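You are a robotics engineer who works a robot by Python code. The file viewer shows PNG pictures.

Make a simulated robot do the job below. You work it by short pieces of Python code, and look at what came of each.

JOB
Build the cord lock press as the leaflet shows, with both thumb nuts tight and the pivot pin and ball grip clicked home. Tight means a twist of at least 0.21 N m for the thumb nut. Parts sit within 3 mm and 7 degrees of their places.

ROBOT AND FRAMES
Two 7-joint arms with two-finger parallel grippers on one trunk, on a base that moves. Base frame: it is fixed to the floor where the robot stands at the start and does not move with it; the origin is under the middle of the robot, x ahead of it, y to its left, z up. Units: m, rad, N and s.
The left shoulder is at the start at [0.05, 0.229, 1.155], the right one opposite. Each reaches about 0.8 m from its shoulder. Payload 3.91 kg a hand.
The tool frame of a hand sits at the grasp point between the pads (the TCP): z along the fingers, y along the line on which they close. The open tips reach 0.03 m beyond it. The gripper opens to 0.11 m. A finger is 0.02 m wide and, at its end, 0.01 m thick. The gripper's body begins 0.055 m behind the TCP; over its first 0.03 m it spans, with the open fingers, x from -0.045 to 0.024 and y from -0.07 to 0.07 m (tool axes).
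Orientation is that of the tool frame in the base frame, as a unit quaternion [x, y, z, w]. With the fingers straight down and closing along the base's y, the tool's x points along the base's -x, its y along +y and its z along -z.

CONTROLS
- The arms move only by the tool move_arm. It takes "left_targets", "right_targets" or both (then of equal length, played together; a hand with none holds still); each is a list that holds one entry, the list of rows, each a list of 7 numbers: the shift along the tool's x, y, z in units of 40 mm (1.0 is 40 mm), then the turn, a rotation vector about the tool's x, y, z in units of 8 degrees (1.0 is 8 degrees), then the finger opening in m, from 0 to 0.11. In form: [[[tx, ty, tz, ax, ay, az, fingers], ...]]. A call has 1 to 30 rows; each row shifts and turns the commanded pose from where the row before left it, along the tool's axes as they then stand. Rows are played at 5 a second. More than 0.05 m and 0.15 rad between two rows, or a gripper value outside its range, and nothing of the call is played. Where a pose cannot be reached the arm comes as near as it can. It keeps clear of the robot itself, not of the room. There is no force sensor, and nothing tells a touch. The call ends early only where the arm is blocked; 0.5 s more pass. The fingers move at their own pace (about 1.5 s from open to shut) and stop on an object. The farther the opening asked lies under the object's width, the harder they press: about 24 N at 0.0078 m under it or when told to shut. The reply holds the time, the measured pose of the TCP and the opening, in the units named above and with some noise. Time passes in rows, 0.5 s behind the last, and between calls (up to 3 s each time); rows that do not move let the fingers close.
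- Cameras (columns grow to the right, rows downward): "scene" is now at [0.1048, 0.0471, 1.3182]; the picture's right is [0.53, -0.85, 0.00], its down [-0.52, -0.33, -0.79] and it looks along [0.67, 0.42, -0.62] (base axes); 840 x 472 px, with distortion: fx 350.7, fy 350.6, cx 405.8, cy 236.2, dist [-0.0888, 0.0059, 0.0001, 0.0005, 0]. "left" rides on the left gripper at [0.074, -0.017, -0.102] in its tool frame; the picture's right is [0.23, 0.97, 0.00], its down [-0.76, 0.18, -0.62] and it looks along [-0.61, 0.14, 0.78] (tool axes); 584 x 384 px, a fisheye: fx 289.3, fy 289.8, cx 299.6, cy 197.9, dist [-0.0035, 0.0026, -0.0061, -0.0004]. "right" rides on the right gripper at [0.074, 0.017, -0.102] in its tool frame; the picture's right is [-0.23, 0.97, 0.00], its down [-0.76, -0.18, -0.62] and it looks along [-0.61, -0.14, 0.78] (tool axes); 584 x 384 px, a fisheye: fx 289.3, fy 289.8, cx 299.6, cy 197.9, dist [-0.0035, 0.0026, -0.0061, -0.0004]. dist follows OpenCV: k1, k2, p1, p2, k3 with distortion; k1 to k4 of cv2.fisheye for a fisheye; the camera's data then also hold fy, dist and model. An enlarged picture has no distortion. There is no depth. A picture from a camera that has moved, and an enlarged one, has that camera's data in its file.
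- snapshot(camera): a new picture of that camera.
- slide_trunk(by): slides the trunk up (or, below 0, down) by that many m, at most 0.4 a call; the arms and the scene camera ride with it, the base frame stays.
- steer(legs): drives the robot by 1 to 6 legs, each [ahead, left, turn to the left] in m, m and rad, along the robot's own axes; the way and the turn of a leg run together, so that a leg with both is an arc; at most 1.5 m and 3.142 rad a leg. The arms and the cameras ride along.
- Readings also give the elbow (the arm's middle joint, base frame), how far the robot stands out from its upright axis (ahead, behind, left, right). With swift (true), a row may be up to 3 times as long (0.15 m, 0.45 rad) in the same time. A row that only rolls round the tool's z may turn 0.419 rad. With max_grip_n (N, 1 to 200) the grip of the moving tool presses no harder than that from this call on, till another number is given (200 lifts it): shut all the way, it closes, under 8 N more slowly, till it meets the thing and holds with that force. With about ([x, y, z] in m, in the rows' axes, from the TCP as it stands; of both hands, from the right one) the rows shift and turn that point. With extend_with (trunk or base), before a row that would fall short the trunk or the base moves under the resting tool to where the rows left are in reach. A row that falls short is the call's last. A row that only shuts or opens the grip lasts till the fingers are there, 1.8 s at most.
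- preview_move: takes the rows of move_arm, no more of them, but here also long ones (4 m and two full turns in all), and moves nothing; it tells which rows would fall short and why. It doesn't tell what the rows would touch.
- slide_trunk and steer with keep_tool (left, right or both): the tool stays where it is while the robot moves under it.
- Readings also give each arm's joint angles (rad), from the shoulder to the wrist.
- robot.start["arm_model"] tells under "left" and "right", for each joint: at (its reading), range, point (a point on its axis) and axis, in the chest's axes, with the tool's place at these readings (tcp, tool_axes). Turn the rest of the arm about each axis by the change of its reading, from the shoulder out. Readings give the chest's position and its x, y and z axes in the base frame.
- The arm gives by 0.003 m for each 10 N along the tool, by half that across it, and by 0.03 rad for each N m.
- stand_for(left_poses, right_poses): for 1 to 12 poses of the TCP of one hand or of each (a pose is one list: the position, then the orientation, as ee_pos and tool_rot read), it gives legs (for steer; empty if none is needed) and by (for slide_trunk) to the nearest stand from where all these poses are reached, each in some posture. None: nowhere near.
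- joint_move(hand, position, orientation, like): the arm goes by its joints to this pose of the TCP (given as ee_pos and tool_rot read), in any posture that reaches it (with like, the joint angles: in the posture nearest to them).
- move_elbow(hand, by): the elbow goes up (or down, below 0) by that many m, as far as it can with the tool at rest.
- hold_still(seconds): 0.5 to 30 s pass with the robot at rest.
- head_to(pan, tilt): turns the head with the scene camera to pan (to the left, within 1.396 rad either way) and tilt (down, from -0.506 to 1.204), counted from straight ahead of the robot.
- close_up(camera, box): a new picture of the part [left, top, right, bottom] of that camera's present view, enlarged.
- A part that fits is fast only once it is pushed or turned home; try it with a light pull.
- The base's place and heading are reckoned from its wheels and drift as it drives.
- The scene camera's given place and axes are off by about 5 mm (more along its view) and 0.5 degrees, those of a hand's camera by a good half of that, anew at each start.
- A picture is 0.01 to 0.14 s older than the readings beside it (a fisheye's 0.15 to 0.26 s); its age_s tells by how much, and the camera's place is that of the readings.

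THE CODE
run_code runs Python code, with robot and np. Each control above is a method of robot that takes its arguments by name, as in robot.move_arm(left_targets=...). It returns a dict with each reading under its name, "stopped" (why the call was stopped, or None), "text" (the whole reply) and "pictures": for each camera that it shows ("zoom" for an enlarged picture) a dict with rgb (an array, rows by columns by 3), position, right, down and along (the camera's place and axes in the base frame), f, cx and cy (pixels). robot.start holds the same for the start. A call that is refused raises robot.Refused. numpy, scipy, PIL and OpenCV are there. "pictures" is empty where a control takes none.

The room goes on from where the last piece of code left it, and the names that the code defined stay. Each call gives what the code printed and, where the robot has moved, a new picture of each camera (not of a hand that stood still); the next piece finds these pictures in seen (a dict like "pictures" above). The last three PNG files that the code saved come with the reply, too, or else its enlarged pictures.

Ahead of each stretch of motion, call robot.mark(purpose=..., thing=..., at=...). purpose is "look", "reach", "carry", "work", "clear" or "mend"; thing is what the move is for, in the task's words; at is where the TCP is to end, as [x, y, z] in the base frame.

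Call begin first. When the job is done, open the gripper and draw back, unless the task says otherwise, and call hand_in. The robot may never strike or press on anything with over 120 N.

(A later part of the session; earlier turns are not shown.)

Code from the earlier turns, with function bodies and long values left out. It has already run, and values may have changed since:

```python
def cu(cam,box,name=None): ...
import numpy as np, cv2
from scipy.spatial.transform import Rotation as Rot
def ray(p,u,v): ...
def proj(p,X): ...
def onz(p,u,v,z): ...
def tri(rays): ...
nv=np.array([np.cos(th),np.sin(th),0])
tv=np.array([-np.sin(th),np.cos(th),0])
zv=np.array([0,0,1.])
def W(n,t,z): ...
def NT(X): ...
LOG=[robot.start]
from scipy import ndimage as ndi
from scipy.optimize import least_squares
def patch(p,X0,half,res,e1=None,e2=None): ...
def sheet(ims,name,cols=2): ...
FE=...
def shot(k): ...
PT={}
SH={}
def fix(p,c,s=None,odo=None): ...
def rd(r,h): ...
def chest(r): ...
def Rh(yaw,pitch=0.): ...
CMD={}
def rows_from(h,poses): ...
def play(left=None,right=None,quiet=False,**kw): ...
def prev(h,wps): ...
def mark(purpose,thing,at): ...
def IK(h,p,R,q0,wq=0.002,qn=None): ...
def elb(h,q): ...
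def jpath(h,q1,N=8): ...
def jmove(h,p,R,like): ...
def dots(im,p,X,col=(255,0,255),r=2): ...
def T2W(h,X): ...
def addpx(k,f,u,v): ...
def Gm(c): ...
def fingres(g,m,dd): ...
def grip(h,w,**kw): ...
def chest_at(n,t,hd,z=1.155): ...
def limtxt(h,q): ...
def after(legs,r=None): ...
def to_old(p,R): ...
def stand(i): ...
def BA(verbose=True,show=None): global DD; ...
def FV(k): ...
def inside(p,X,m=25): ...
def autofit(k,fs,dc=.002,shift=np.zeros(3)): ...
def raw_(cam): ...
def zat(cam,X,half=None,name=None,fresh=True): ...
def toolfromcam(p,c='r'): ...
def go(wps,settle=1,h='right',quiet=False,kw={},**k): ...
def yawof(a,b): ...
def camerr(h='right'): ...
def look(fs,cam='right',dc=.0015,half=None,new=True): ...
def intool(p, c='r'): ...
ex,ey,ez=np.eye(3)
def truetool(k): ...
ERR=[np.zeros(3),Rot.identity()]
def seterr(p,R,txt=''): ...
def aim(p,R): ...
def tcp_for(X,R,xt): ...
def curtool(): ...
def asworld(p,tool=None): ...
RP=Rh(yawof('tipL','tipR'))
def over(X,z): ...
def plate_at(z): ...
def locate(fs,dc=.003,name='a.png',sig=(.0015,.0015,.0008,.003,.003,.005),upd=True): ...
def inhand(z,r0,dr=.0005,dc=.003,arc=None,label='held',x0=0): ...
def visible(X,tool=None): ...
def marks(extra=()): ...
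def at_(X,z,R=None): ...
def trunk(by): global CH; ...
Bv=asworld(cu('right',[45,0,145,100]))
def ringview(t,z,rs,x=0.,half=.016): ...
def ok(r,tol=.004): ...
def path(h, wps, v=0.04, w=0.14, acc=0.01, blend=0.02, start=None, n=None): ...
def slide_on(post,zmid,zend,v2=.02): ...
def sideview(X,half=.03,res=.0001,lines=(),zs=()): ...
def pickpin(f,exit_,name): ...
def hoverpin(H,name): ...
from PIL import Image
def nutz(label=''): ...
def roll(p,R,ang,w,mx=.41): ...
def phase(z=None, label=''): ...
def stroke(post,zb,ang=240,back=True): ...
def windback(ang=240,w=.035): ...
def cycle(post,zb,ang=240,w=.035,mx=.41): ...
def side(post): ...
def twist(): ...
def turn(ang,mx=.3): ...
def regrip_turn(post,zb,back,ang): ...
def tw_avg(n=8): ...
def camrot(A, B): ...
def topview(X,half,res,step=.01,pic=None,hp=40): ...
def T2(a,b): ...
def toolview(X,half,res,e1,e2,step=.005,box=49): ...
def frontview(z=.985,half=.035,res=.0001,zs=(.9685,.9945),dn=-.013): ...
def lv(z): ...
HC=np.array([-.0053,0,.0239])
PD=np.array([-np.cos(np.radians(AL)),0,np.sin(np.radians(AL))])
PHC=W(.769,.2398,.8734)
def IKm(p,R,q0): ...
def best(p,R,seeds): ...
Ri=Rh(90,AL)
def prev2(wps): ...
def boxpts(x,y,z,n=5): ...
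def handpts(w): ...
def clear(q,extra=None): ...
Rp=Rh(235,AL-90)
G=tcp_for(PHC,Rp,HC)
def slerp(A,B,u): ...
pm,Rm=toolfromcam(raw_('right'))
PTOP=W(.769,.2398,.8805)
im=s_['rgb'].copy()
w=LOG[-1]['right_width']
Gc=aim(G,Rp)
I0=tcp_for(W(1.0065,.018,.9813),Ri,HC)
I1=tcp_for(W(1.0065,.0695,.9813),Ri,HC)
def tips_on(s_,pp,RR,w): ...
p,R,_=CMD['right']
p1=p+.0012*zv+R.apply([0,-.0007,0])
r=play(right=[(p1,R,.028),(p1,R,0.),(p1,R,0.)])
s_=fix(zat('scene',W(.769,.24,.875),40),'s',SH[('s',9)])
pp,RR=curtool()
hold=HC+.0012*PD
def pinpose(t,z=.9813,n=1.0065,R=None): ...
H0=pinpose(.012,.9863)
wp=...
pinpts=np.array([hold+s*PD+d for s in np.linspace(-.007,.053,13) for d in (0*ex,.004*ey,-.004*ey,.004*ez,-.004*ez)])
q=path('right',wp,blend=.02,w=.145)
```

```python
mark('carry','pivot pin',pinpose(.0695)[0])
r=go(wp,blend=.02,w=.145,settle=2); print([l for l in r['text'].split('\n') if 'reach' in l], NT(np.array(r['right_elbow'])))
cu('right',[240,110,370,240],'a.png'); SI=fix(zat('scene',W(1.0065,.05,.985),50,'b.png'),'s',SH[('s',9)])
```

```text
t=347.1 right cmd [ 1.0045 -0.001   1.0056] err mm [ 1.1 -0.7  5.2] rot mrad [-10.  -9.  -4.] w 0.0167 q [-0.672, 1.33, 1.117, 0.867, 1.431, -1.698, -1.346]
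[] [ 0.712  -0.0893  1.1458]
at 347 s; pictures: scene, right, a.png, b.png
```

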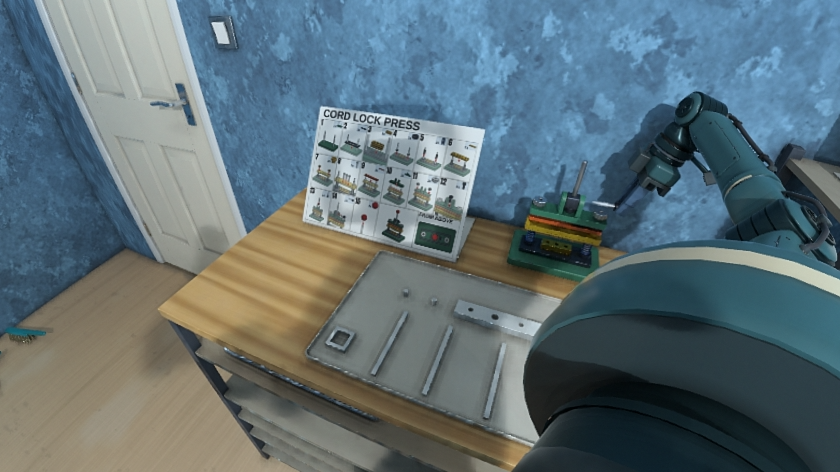

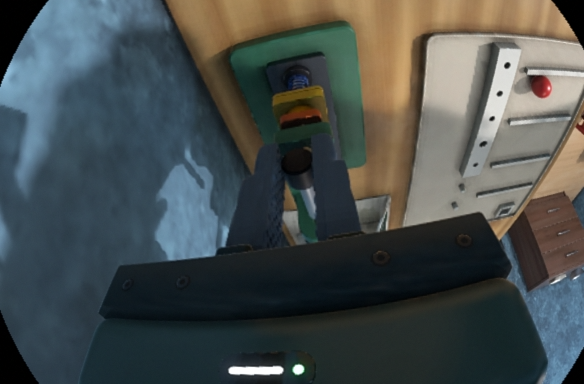

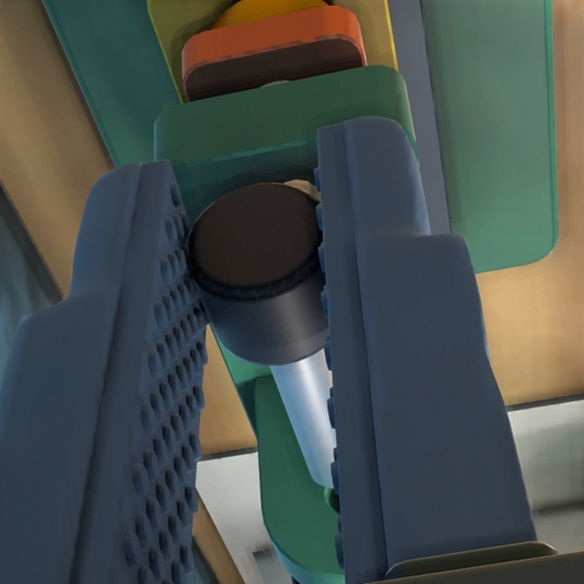

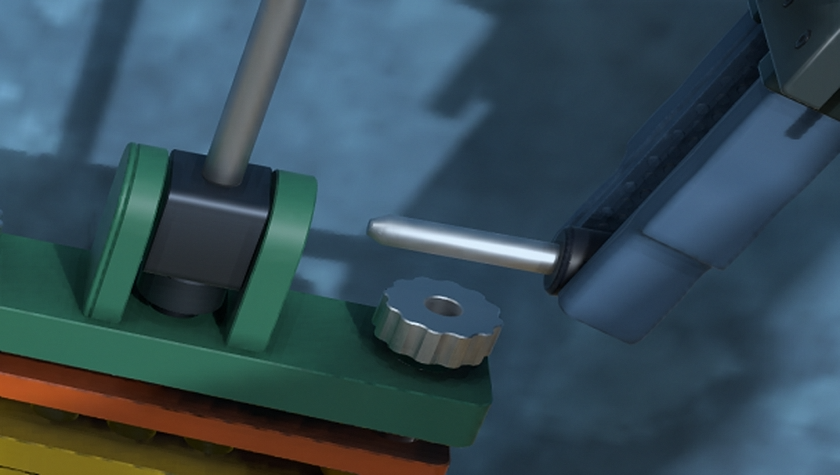

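```python
pm,Rm=toolfromcam(raw_('right')); seterr(pm,Rm)
PT['rk3']=W(.7687,.1928,.838); FE['rk3']=(.0068,.838); PT['rk4']=W(.7693,.2399,.838); FE['rk4']=(.0048,.838)
pp,RR=locate(['rk0','rk1','rk2','rk3','rk4'],name=None,dc=.005)
HI=asworld(cu('right',[255,150,353,248]))
def grid(im,N,res,c,lines_u,lines_v):
    im=im.copy()
    for l in lines_u: u=int(round(N+l/res)); cv2.line(im,(u,0),(u,2*N),(255,0,255),1)
    for l in lines_v: v=int(round(N+l/res)); cv2.line(im,(0,v),(2*N,v),(255,255,0),1)
    return im
# hand view on the cheek's face, and on the pin's level
a,N,_,_=patch(HI,W(1.0065,.0763,.9813),.02,.00007,-nv,-zv); a=grid(a,N,.00007,0,(-.015,-.0048,0,.0048),(0,))
b,N,_,_=patch(HI,W(1.0065,.04,.988),.035,.00012,-nv,-tv); b=grid(b,N,.00012,0,(-.004,0),(-.025,0,.021))
sheet([a,b],'a.png')
c,N,_,_=patch(SI,W(1.0065,.055,.9813),.055,.0001,-tv,-zv); c=grid(c,N,.0001,0,(-.0445,-.0213,.0175),(0,-.005,.0122)); Image.fromarray(c[250:800]).save('b.png')
print('head',NT(pp+RR.apply(hold)),'dir',NT(RR.apply(PD)),'cams',NT(HI['position']),NT(SI['position']))
```

```text
true-cmd [1.74 1.16 4.06] [-7.5 -7.1 -2.3]
moved [ 0.24 -1.62 -0.28] [-0.3 -0.2  0.2] res [0.04 0.16 0.15 0.13 0.31]
 true-cmd [ 1.98 -0.46  3.78] [-7.8 -7.3 -2.1]
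head [1.0066 0.0118 0.988 ] dir [-0.0019  1.     -0.0039] cams [ 0.9877 -0.1041  1.0871] [0.3122 0.1903 1.3593]
at 347 s; pictures: a.png, b.png
```

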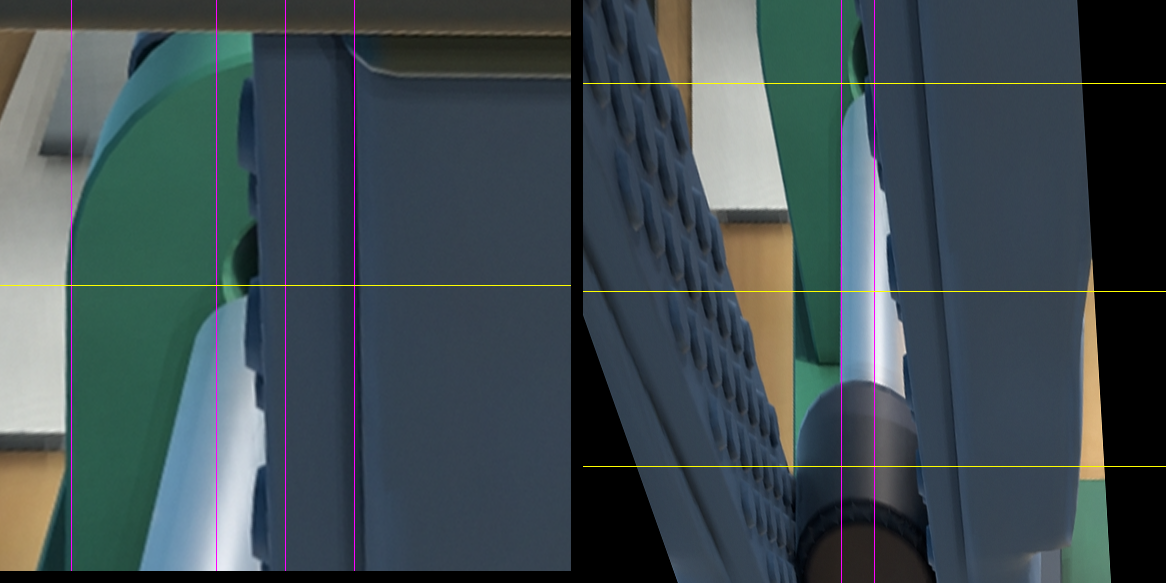

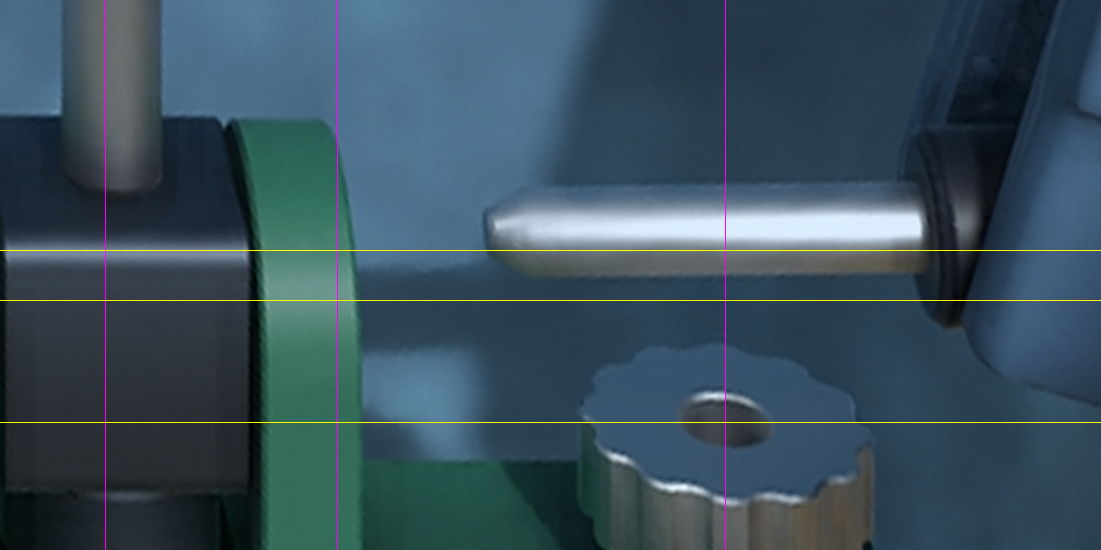

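```python
p,R,_=CMD['right']; P0=p+W(-.0002,0,-.0066); T0=.0172   # head's face is at T0 for the command p
def pinat(tface): return (P0+(tface-T0)*tv,R)
mark('work','pivot pin',pinat(.0763)[0])
r=go([(P0+.003*tv,R),pinat(.029)],v=.005,acc=.004,blend=.002,settle=2)
def pinview(name='b.png',tc=.065):
    S_=fix(zat('scene',W(1.0065,tc,.985),50),'s',SH[('s',9)])
    c,N,_,_=patch(S_,W(1.0065,tc,.9813),.06,.0001,-tv,-zv); c=grid(c,N,.0001,0,(tc-.0995,tc-.0763,tc-.0375),(0,.0122)); Image.fromarray(c[300:850]).save(name)
pinview()
locate(['rk0','rk1','rk2','rk3','rk4'],name=None,dc=.004)
HI=asworld(cu('right',[255,150,353,248]))
a,N,_,_=patch(HI,W(1.0065,.0763,.9813),.02,.00007,-nv,-zv); a=grid(a,N,.00007,0,(-.015,-.0048,0,.0048),(0,))
b,N,_,_=patch(HI,W(1.0065,.055,.9813),.035,.00012,-nv,-tv); b=grid(b,N,.00012,0,(-.004,0),(-.0213,0))
sheet([a,b],'a.png')
```

```text
t=348.4 right cmd [1.0043 0.0108 0.999 ] err mm [ 1.5 -0.3  5.5] rot mrad [-0. -4. -3.] w 0.0167 q [-0.654, 1.333, 1.059, 0.881, 1.466, -1.669, -1.321]
moved [-0.66  1.1  -0.72] [ 5.7  3.7 -2.7] res [0.2  0.18 0.11 0.08 0.41]
 true-cmd [1.32 0.64 3.06] [-2.1 -3.6 -4.8]
at 348 s; pictures: scene, right, b.png, a.png
```

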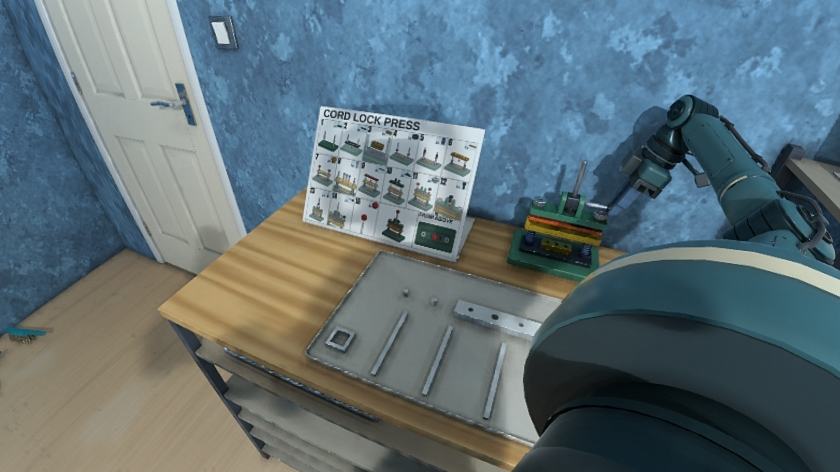

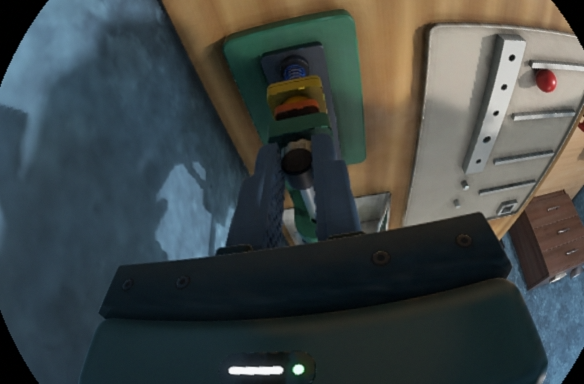

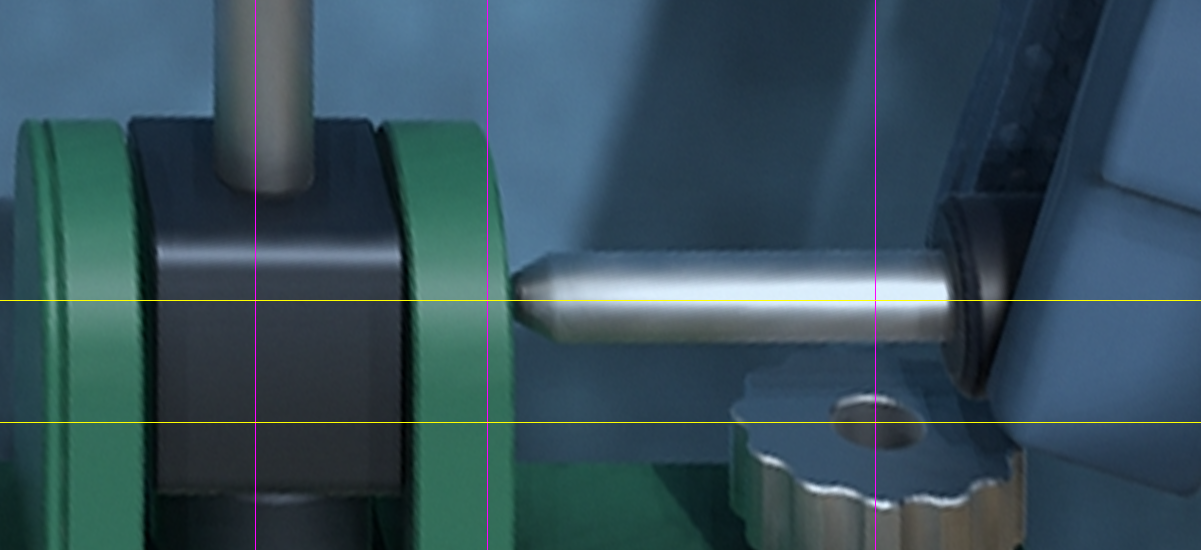

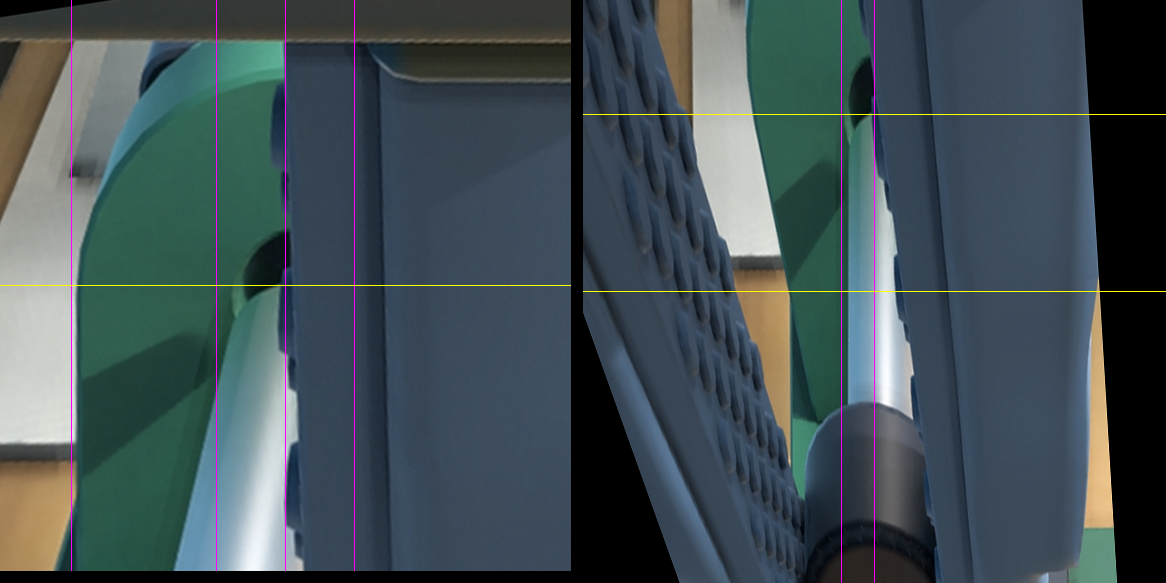

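```python
for tf in (.050,.072):
    r=go([pinat(tf)],v=.005,acc=.004,settle=0)
    e=NT(rd(r,'right')[0]-CMD['right'][0])
    if e[1]<-.003: print('resistance'); break
pinview(); cu('right',[240,110,370,240],'a.png')
```

```text
t=349.8 right cmd [1.0043 0.0318 0.999 ] err mm [ 1.4 -0.5  5.5] rot mrad [-2. -5. -3.] w 0.0167 q [-0.637, 1.349, 1.0, 0.918, 1.499, -1.642, -1.267]
t=351.1 right cmd [1.0043 0.0538 0.999 ] err mm [ 1.4 -2.7  5.8] rot mrad [-5. -4. -7.] w 0.0167 q [-0.621, 1.374, 0.93, 0.939, 1.541, -1.609, -1.218]
at 351 s; pictures: scene, right, b.png, a.png
```

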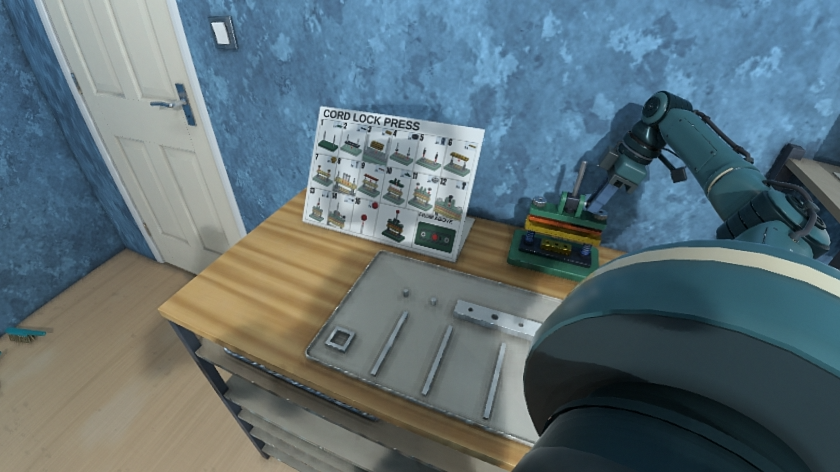

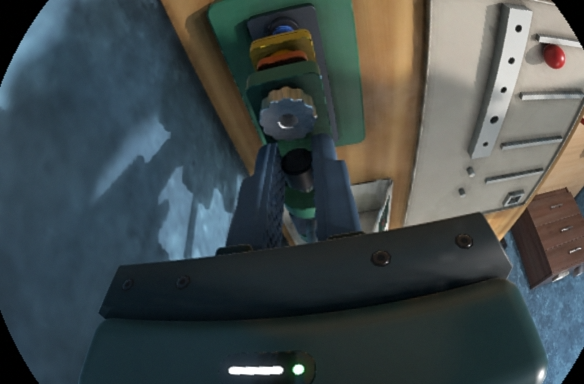

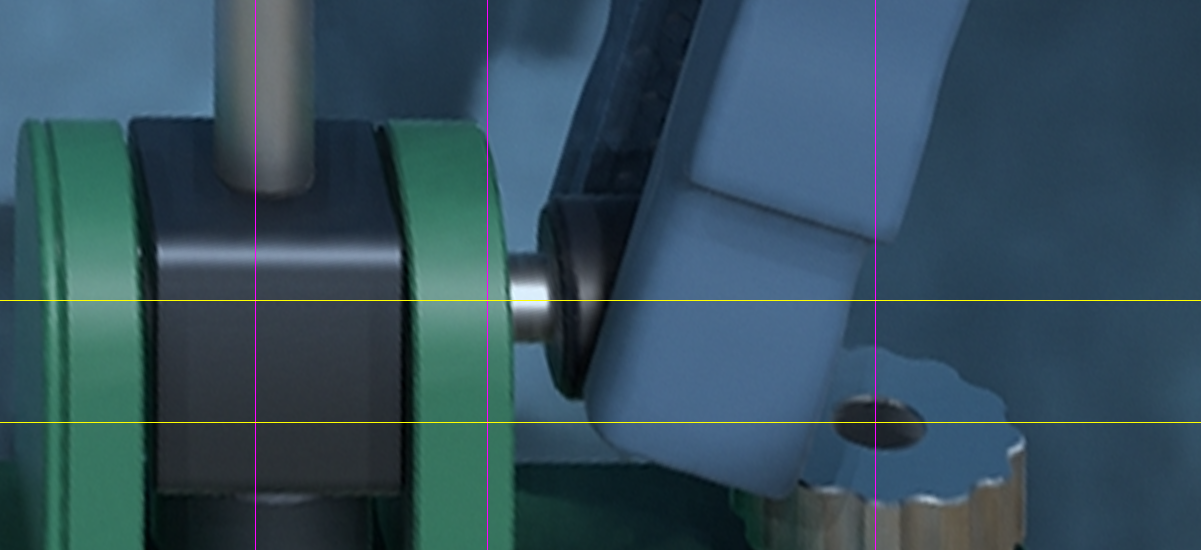

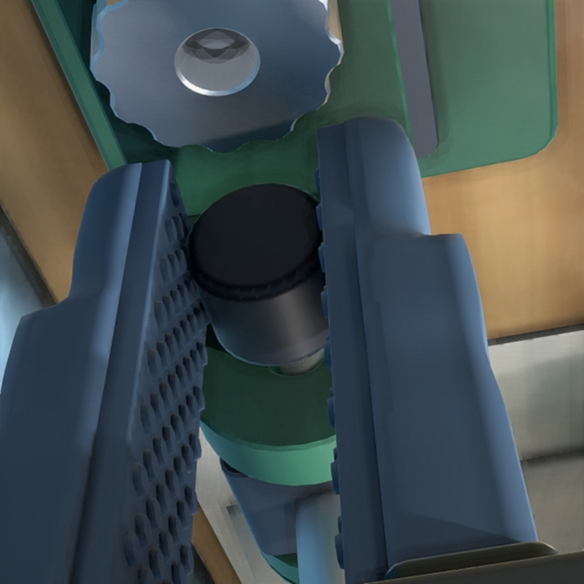

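```python
r=go([pinat(.0755)],v=.002,acc=.003,settle=1)
pinview(); cu('right',[240,110,370,240],'a.png'); camerr()
```

```text
t=351.8 right cmd [1.0043 0.0573 0.999 ] err mm [ 0.6 -4.7  6. ] rot mrad [-9. -2. -7.] w 0.0167 q [-0.62, 1.381, 0.918, 0.941, 1.546, -1.606, -1.21]
   cam-based err [ 2.8 -2.8  4.7] [-6.8 -1.6 -6.3] age 0.241
at 352 s; pictures: scene, b.png, a.png
```

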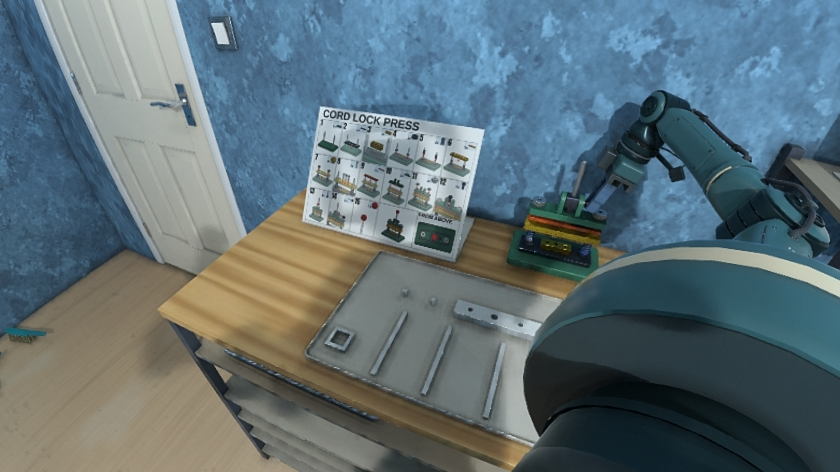

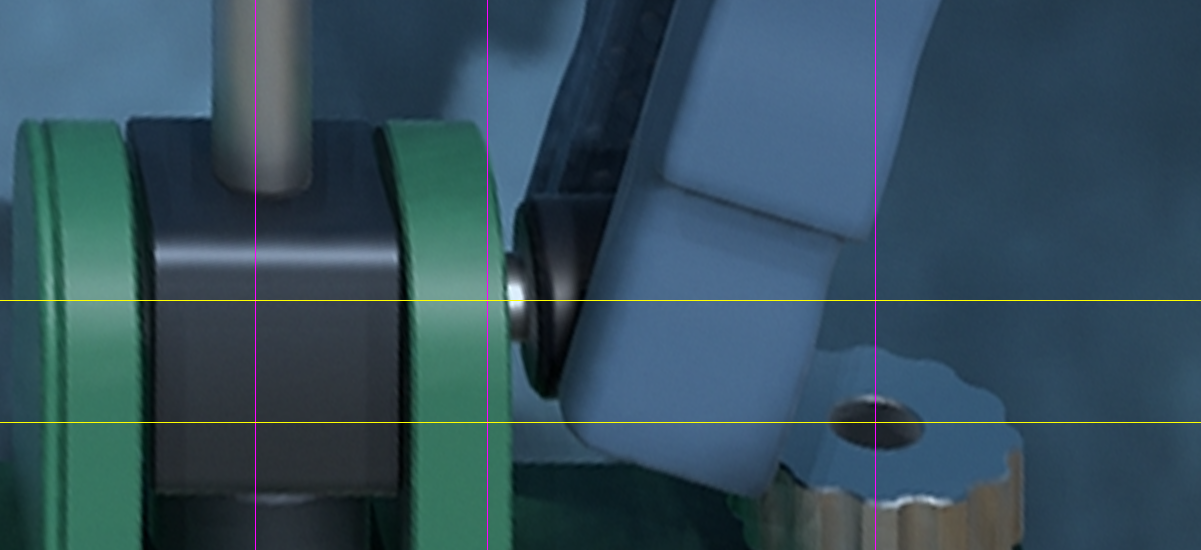

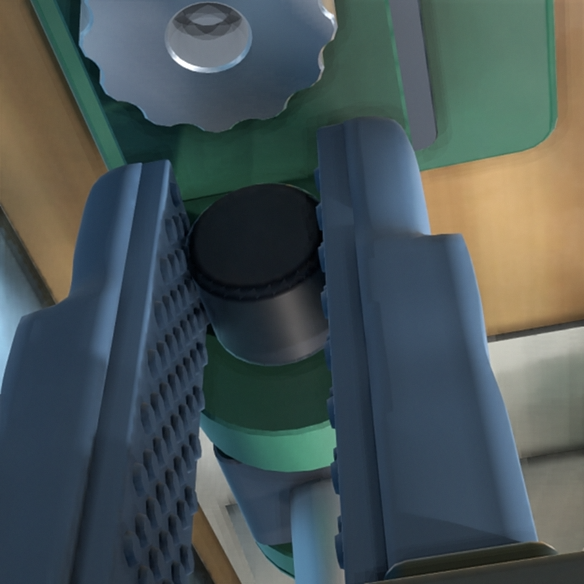

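```python
r=go([pinat(.0805)],v=.0025,acc=.003,settle=1)
pinview(); cu('right',[240,110,370,240],'a.png'); camerr()
```

```text
t=352.7 right cmd [1.0043 0.0623 0.999 ] err mm [ 1.6 -5.8  6. ] rot mrad [-12.  -2.  -7.] w 0.0167 q [-0.616, 1.388, 0.899, 0.942, 1.559, -1.597, -1.203]
   cam-based err [ 1.3 -4.1  2.4] [-7.9 -1.  -6.1] age 0.243
at 353 s; pictures: scene, right, b.png, a.png
```

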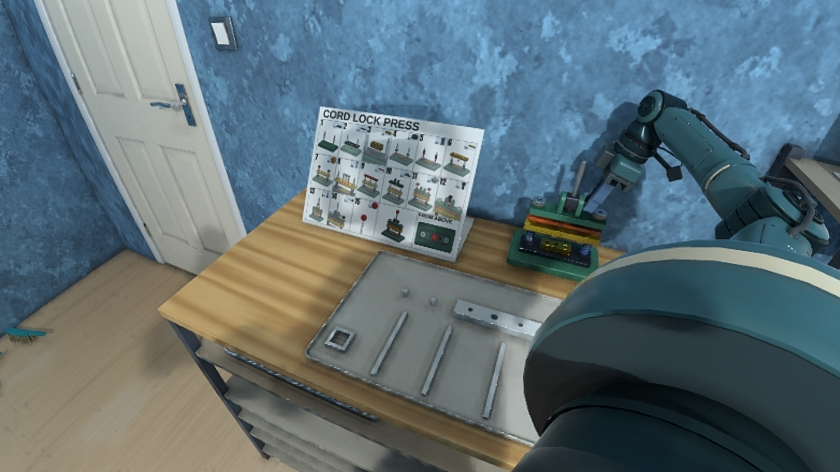

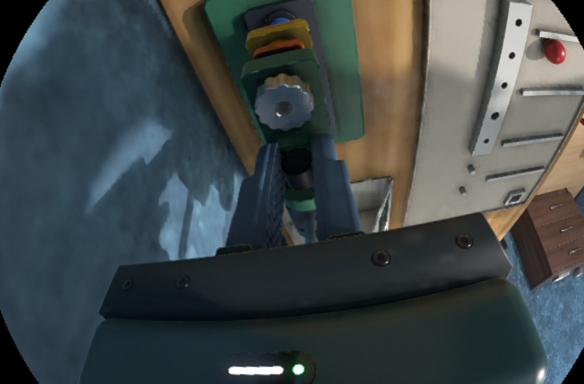

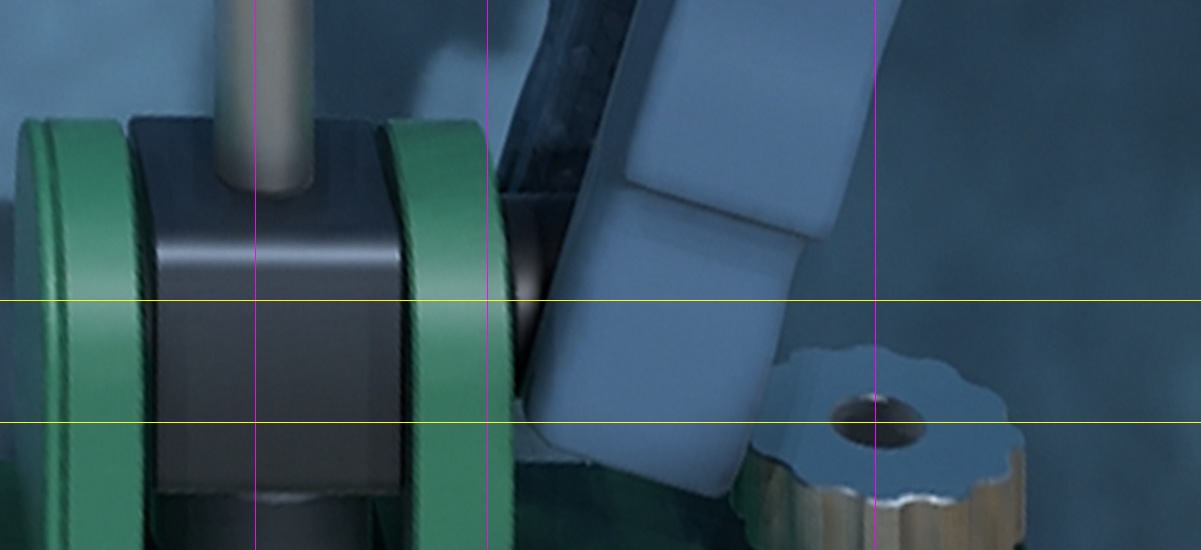

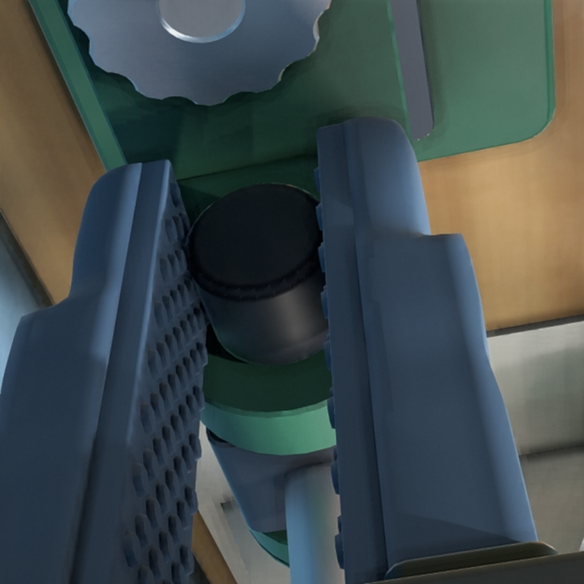

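```python
def strip(tc=.065):
    S_=fix(zat('scene',W(1.0065,tc,.985),36),'s',SH[('s',9)])
    c,N,_,_=patch(S_,W(1.0065,tc,.9813),.03,.00006,-tv,-zv); return c[280:760,200:800]
S=[strip()]
r=go([pinat(.0825)],v=.0025,acc=.003,settle=1); S.append(strip()); H=[cu('right',[240,110,370,240])['rgb']]
r=go([pinat(.0725)],v=.004,acc=.004,settle=1); S.append(strip()); H.append(cu('right',[240,110,370,240])['rgb']); camerr()
sheet(S,'a.png',3); sheet(H,'b.png')
```

```text
t=353.4 right cmd [1.0043 0.0643 0.999 ] err mm [ 1.6 -7.5  5.8] rot mrad [-13.  -0.  -8.] w 0.0167 q [-0.616, 1.393, 0.892, 0.942, 1.559, -1.597, -1.197]
t=354.3 right cmd [1.0043 0.0543 0.999 ] err mm [1.8 2.3 5.5] rot mrad [-6. -4. -1.] w 0.0167 q [-0.613, 1.381, 0.909, 0.941, 1.552, -1.604, -1.213]
   cam-based err [2.  2.9 3.5] [-4.6 -1.9 -3.2] age 0.246
at 354 s; pictures: scene, a.png, b.png
```

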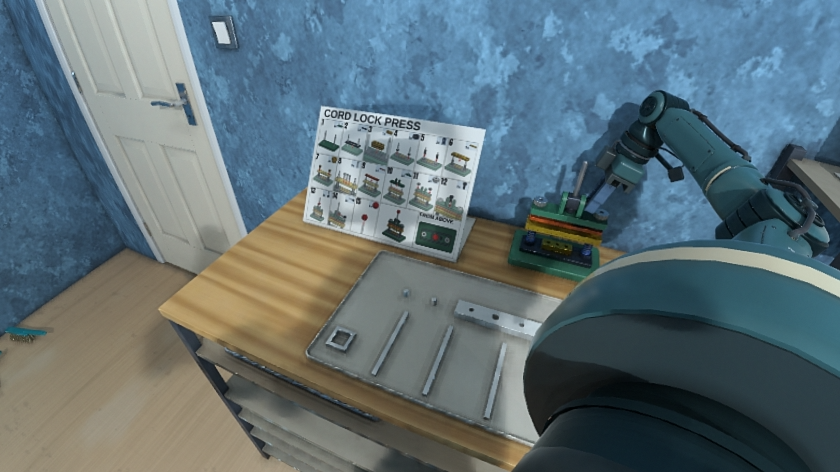

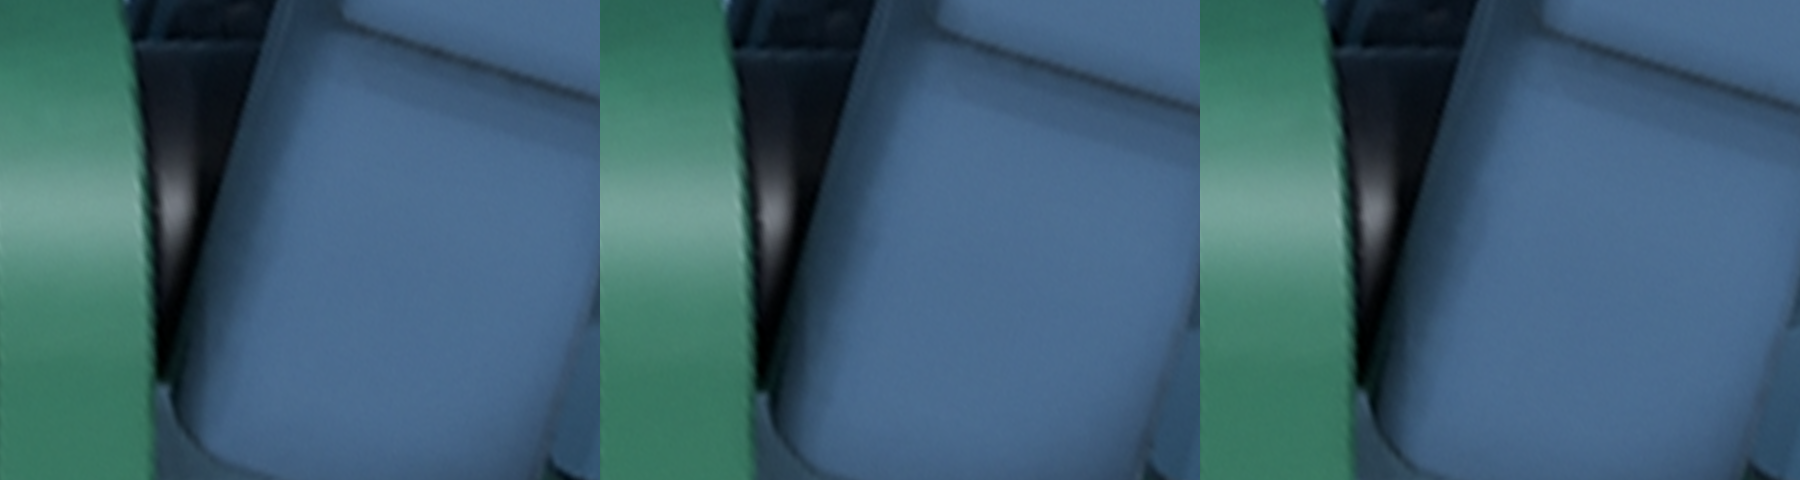

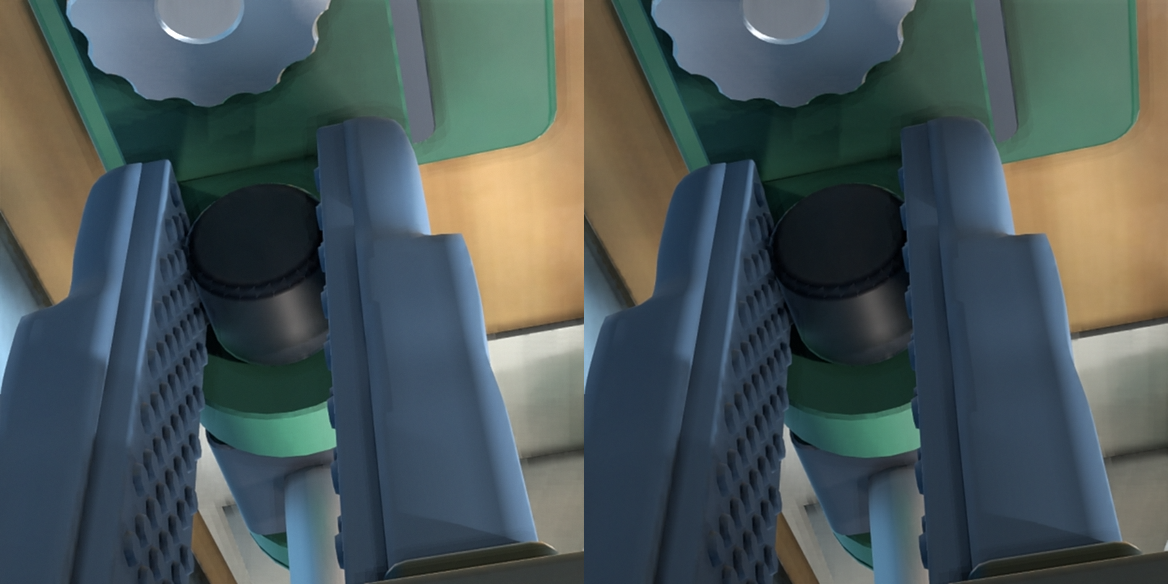

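```python
def ballfit(pic,name=None):
    # cone of rays round the red ball: axis and half angle
    a=pic['rgb'].astype(float); red=(a[...,0]-.5*(a[...,1]+a[...,2]))/(a.sum(-1)/3+12)
    red=ndi.gaussian_filter(red,1.); m=red>.75; lab,n=ndi.label(m); k=1+np.argmax(ndi.sum(m,lab,range(1,n+1))); m=ndi.binary_fill_holes(lab==k)
    c=max(cv2.findContours(m.astype(np.uint8),cv2.RETR_EXTERNAL,cv2.CHAIN_APPROX_NONE)[0],key=len)[::3,0].astype(float)
    D=np.array([ray(pic,u,v)[1] for u,v in c]); d0=D.mean(0); d0/=np.linalg.norm(d0); e1=np.cross(d0,ex); e1/=np.linalg.norm(e1); e2=np.cross(d0,e1)
    def ax(x): d=d0+x[0]*e1+x[1]*e2; return d/np.linalg.norm(d)
    s=least_squares(lambda x:(np.arccos(D@ax(x))-x[2])*1e3,[0,0,np.arccos(D@d0).mean()],loss='soft_l1',f_scale=.3)
    im=pic['rgb'].copy(); d=ax(s.x)
    for t in np.linspace(0,2*np.pi,40):
        u,v=proj(pic,pic['position']+d*np.cos(s.x[2])+np.sin(s.x[2])*(np.cos(t)*e1+np.sin(t)*e2))[0]; cv2.circle(im,(int(round(u)),int(round(v))),1,(0,255,0),-1)
    return pic['position'],d,s.x[2],im
locate(['rk0','rk1','rk2','rk3','rk4'],name=None,dc=.005)
B2=asworld(cu('right',[486,10,584,108]))
f1=ballfit(Bv); f2=ballfit(B2); sheet([f1[3],f2[3]],'a.png')
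X=tri([f1[:2],f2[:2]]); X=X[0] if isinstance(X,tuple) else X
print(NT(X),[2*np.linalg.norm(X-f[0])*np.sin(f[2]) for f in (f1,f2)],NT(f1[0]),NT(f2[0]))
for z in (.8345,.835,.836):
    print(z,[(NT(f[0]+f[1]*(z-f[0][2])/f[1][2]).round(4),round(2*(z-f[0][2])/f[1][2]*np.sin(f[2]),4)) for f in (f1,f2)])
```

```text
moved [ 0.43  1.51 -0.05] [-2.9  1.4  1. ] res [0.11 0.1  0.2  0.1  0.32]
 true-cmd [1.75 2.15 3.01] [-5.  -2.2 -3.8]
[0.6424 0.1169 0.9022] [np.float64(0.013761578131191167), np.float64(0.05138014519223148)] [0.5916 0.1119 0.957 ] [ 0.9875 -0.0463  1.0795]
0.8345 [(array([0.6881, 0.0941, 0.8345]), np.float64(0.0289)), (array([0.5116, 0.2011, 0.8345]), np.float64(0.072))]
0.835 [(array([0.6877, 0.0942, 0.835 ]), np.float64(0.0287)), (array([0.5126, 0.2006, 0.835 ]), np.float64(0.0718))]
0.836 [(array([0.6869, 0.0944, 0.836 ]), np.float64(0.0285)), (array([0.5146, 0.1996, 0.836 ]), np.float64(0.0715))]
at 354 s; pictures: a.png
```

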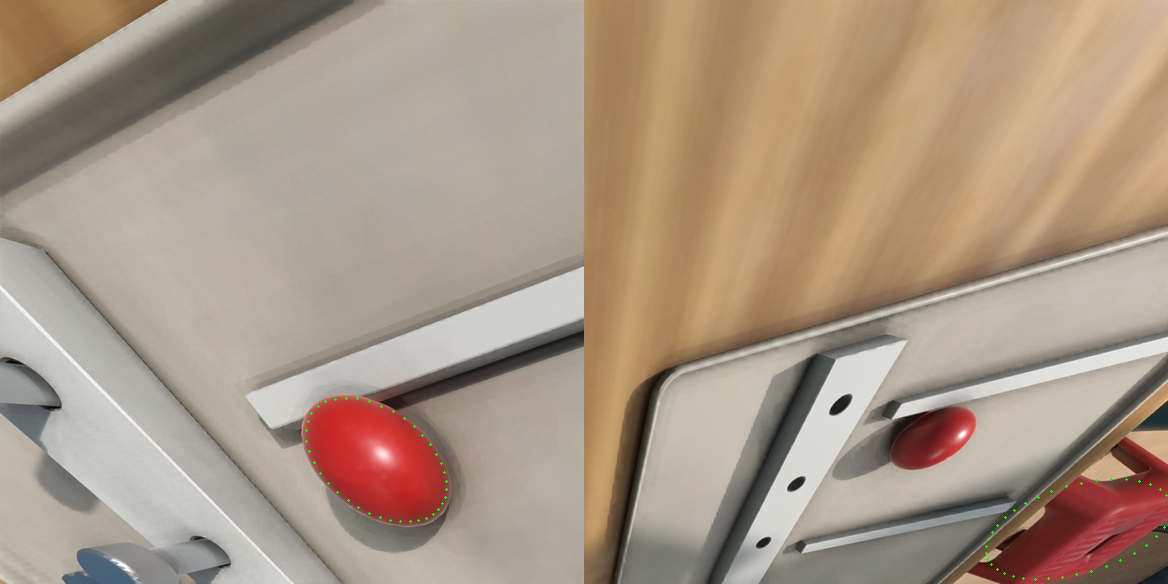

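```python
def ballfit(pic,X0,R0=.015,span=.25):
    o=pic['position']; d=X0-o; a0=np.arcsin(R0/np.linalg.norm(d)); d=d/np.linalg.norm(d)
    a=pic['rgb'].astype(float); f=ndi.gaussian_filter(a[...,0]-a[...,1],.8)/1.; g=ndi.gaussian_filter(a[...,1],.8)
    for it,sp in enumerate((span,.12,.06)):
        e1=np.cross(d,ex); e1/=np.linalg.norm(e1); e2=np.cross(d,e1); T=np.linspace(0,2*np.pi,90,endpoint=False); A=a0*np.linspace(1-sp,1+sp,81); D=[]
        for t in T:
            dirs=np.cos(A)[:,None]*d+np.sin(A)[:,None]*(np.cos(t)*e1+np.sin(t)*e2); uv=proj(pic,o+dirs*.2)
            s=ndi.map_coordinates(f,[uv[:,1],uv[:,0]],order=1,mode='nearest'); gr=-np.gradient(ndi.gaussian_filter1d(s,1.5)); j=gr.argmax()
            if 1<j<79 and s[max(j-12,0)]-s[min(j+12,80)]>8: D.append(dirs[j])
        D=np.array(D)
        def ax(x): v=d+x[0]*e1+x[1]*e2; return v/np.linalg.norm(v)
        s=least_squares(lambda x:(np.arccos(D@ax(x))-x[2])*1e3,[0,0,a0],loss='cauchy',f_scale=max(a0*8,.3)); d=ax(s.x); a0=s.x[2]
    im=pic['rgb'].copy(); e1=np.cross(d,ex); e1/=np.linalg.norm(e1); e2=np.cross(d,e1)
    for t in np.linspace(0,2*np.pi,40):
        u,v=proj(pic,o+d*np.cos(a0)+np.sin(a0)*(np.cos(t)*e1+np.sin(t)*e2))[0]; cv2.circle(im,(int(round(u)),int(round(v))),1,(0,255,0),-1)
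    return o,d,a0,im
B0=W(.6877,.0942,.835)
f1=ballfit(Bv,B0); f2=ballfit(B2,B0); sheet([f1[3],f2[3]],'a.png')
X=tri([f1[:2],f2[:2]]); X=X[0] if isinstance(X,tuple) else X
print(NT(X),[2*np.linalg.norm(X-f[0])*np.sin(f[2]) for f in (f1,f2)])
for z in (.834,.835,.836):
    print(z,[(NT(f[0]+f[1]*(z-f[0][2])/f[1][2]).round(4),round(2*(z-f[0][2])/f[1][2]*np.sin(f[2]),4)) for f in (f1,f2)])
BC=X; print('rail',NT(onz(Bv,246,397,.829)),NT(onz(Bv,268,429,.829)))
```

```text
[0.6901 0.0952 0.8327] [np.float64(0.030900199200280705), np.float64(0.03161685943688083)]
0.834 [(array([0.6886, 0.0943, 0.834 ]), np.float64(0.0305)), (array([0.6919, 0.0955, 0.834 ]), np.float64(0.0315))]
0.835 [(array([0.6878, 0.0945, 0.835 ]), np.float64(0.0303)), (array([0.6931, 0.0949, 0.835 ]), np.float64(0.0313))]
0.836 [(array([0.687 , 0.0946, 0.836 ]), np.float64(0.03)), (array([0.6943, 0.0944, 0.836 ]), np.float64(0.0312))]
rail [0.7173 0.0721 0.829 ] [0.7184 0.0788 0.829 ]
at 354 s; pictures: a.png
```

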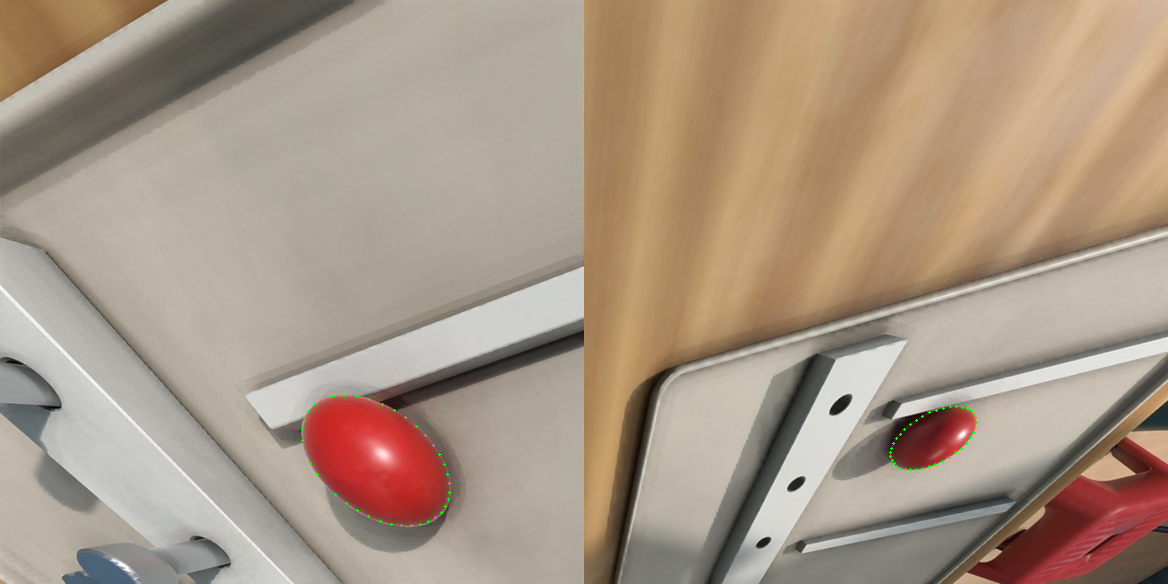

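```python
p,R,_=CMD['right']; BC=W(.690,.095,.834)
ERR[0]=W(.003,0,.003); ERR[1]=Rot.from_rotvec(W(-.004,-.003,-.004))
G=aim(over(BC,.8565),RP); up=(p+W(0,-.006,.03),R,.030,.02)
wp=[up,(W(.93,.05,1.04),slerp(R,RP,.3),.048),aim(over(BC,.94)+W(.02,0,0),RP),aim(over(BC,.895),RP),G+(None,.011)]
q=path('right',wp,blend=.025); clear(q[:-8])
tx=robot.preview_move(right_targets=[rows_from('right',q[:30])])['text']; print(tx); assert 'every row' in tx
mark('clear','pivot pin',up[0]); r=play(right=[(p,R,.030)])
mark('reach','ball grip',G[0]); r=go(wp,blend=.025,settle=2); print([l for l in r['text'].split('\n') if 'reach' in l]); camerr()
t=intool(cu('right',[249,112,347,210])); f=ballfit(t,np.array([0,0,.0225]),.0155,.35); Image.fromarray(f[3]).save('a.png')
for D_ in (.030,.031,.032): print(D_,((f[0]+f[1]*D_/2/np.sin(f[2]))*1e3).round(1))
pinview()
```

```text
{'wall': (30, 0), 'leaflet': (157, 7), 'plates': (24, 0), 'base': (127, 0), 'cheekR': (6, 0), 'cheekL': (42, 0), 'rod': (15, 0), 'nutR': (8, 0), 'nutL': (78, 0), 'tray': (96, 8), 'ball': (88, 8)} wrist dist 0.324 0.561 9 rows
every row is in reach
t=354.9 right cmd [1.0043 0.0543 0.999 ] err mm [2.5 0.1 6.2] rot mrad [-3. -4.  0.] w 0.0296 q [-0.611, 1.384, 0.909, 0.932, 1.552, -1.606, -1.22]
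t=358.8 right cmd [0.687  0.095  0.8535] err mm [ 2.7 -0.2  2.8] rot mrad [-2.  1. -8.] w 0.0476 q [-0.913, 0.703, 0.71, 2.311, 0.96, -1.63, -0.379]
[]
   cam-based err [ 2.3 -0.2  1.2] [-0.2  1.1 -5.5] age 0.254
0.03 [ 4.2 -1.9 14.4]
0.031 [ 1.8 -2.6 18.3]
0.032 [-0.6 -3.3 22.3]
at 359 s; pictures: scene, right, a.png, b.png
```

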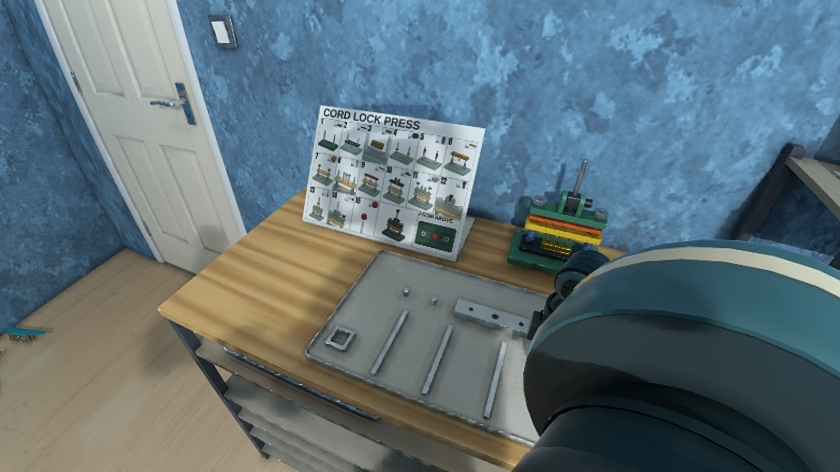

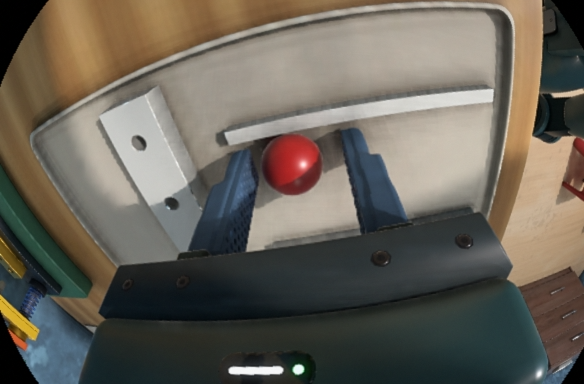

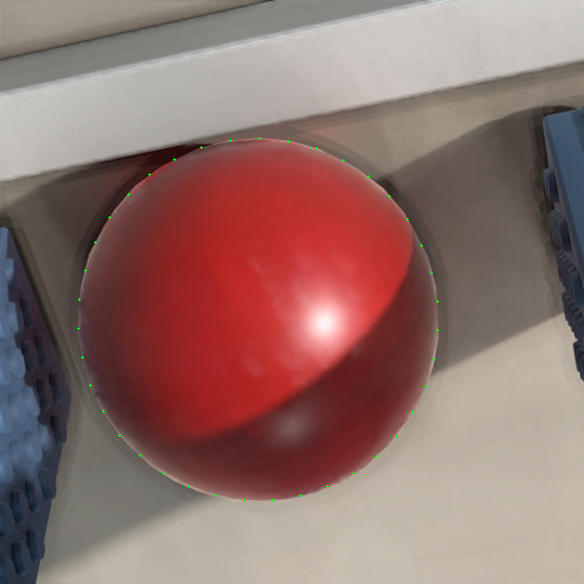

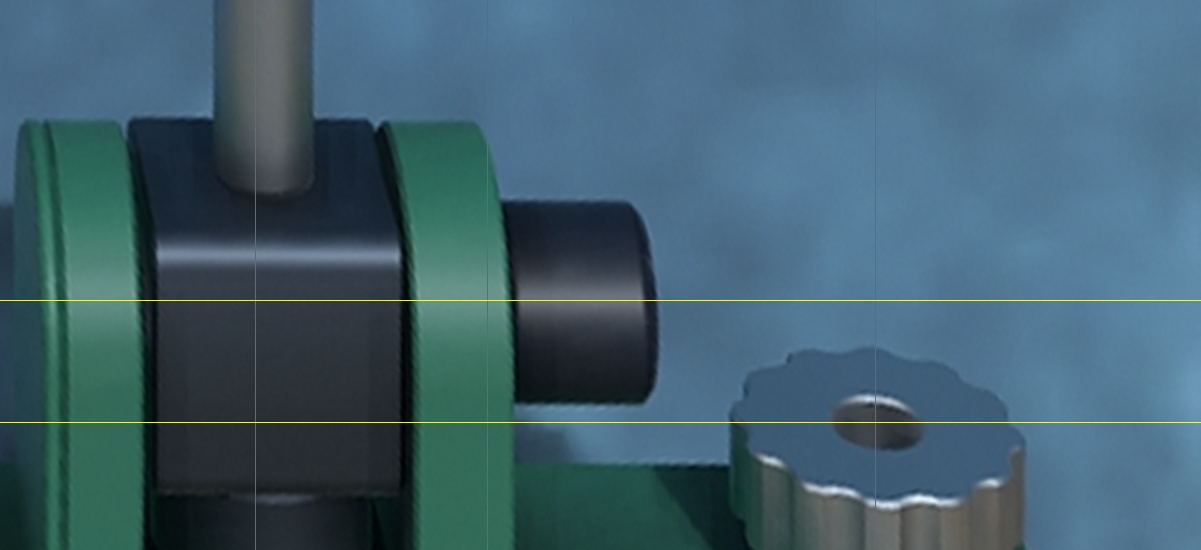

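```python
p,R,_=CMD['right']; p1=p+R.apply([0,-.0031,0])
r=play(right=[(p1,R,.039),(p1,R,.039)])
t=intool(cu('right',[249,112,347,210])); f=ballfit(t,np.array([0,0,.0225]),.016,.3); Image.fromarray(f[3]).save('a.png')
for D_ in (.031,.032): print(D_,((f[0]+f[1]*D_/2/np.sin(f[2]))*1e3).round(2))
pm,Rm=toolfromcam(raw_('right')); seterr(pm,Rm); locate(['rk0','rk1'],name=None,dc=.004); print(NT(curtool()[0]))
```

```text
t=359.3 right cmd [0.6901 0.095  0.8535] err mm [2.1 0.1 3.6] rot mrad [-10.  -3.  -5.] w 0.0384 q [-0.908, 0.714, 0.707, 2.302, 0.958, -1.635, -0.375]
0.031 [ 1.5  -2.54 17.44]
0.032 [-0.9  -3.22 21.36]
 true-cmd [2.41 0.72 1.03] [-8.4 -2.9 -6. ]
moved [-0.58  0.39 -1.02] [-0.   0.2 -0.3] res [2.21 0.37]
 true-cmd [1.83 1.11 0.01] [-8.5 -2.7 -6.3]
[0.6919 0.0961 0.8535]
at 359 s; pictures: scene, right, a.png
```

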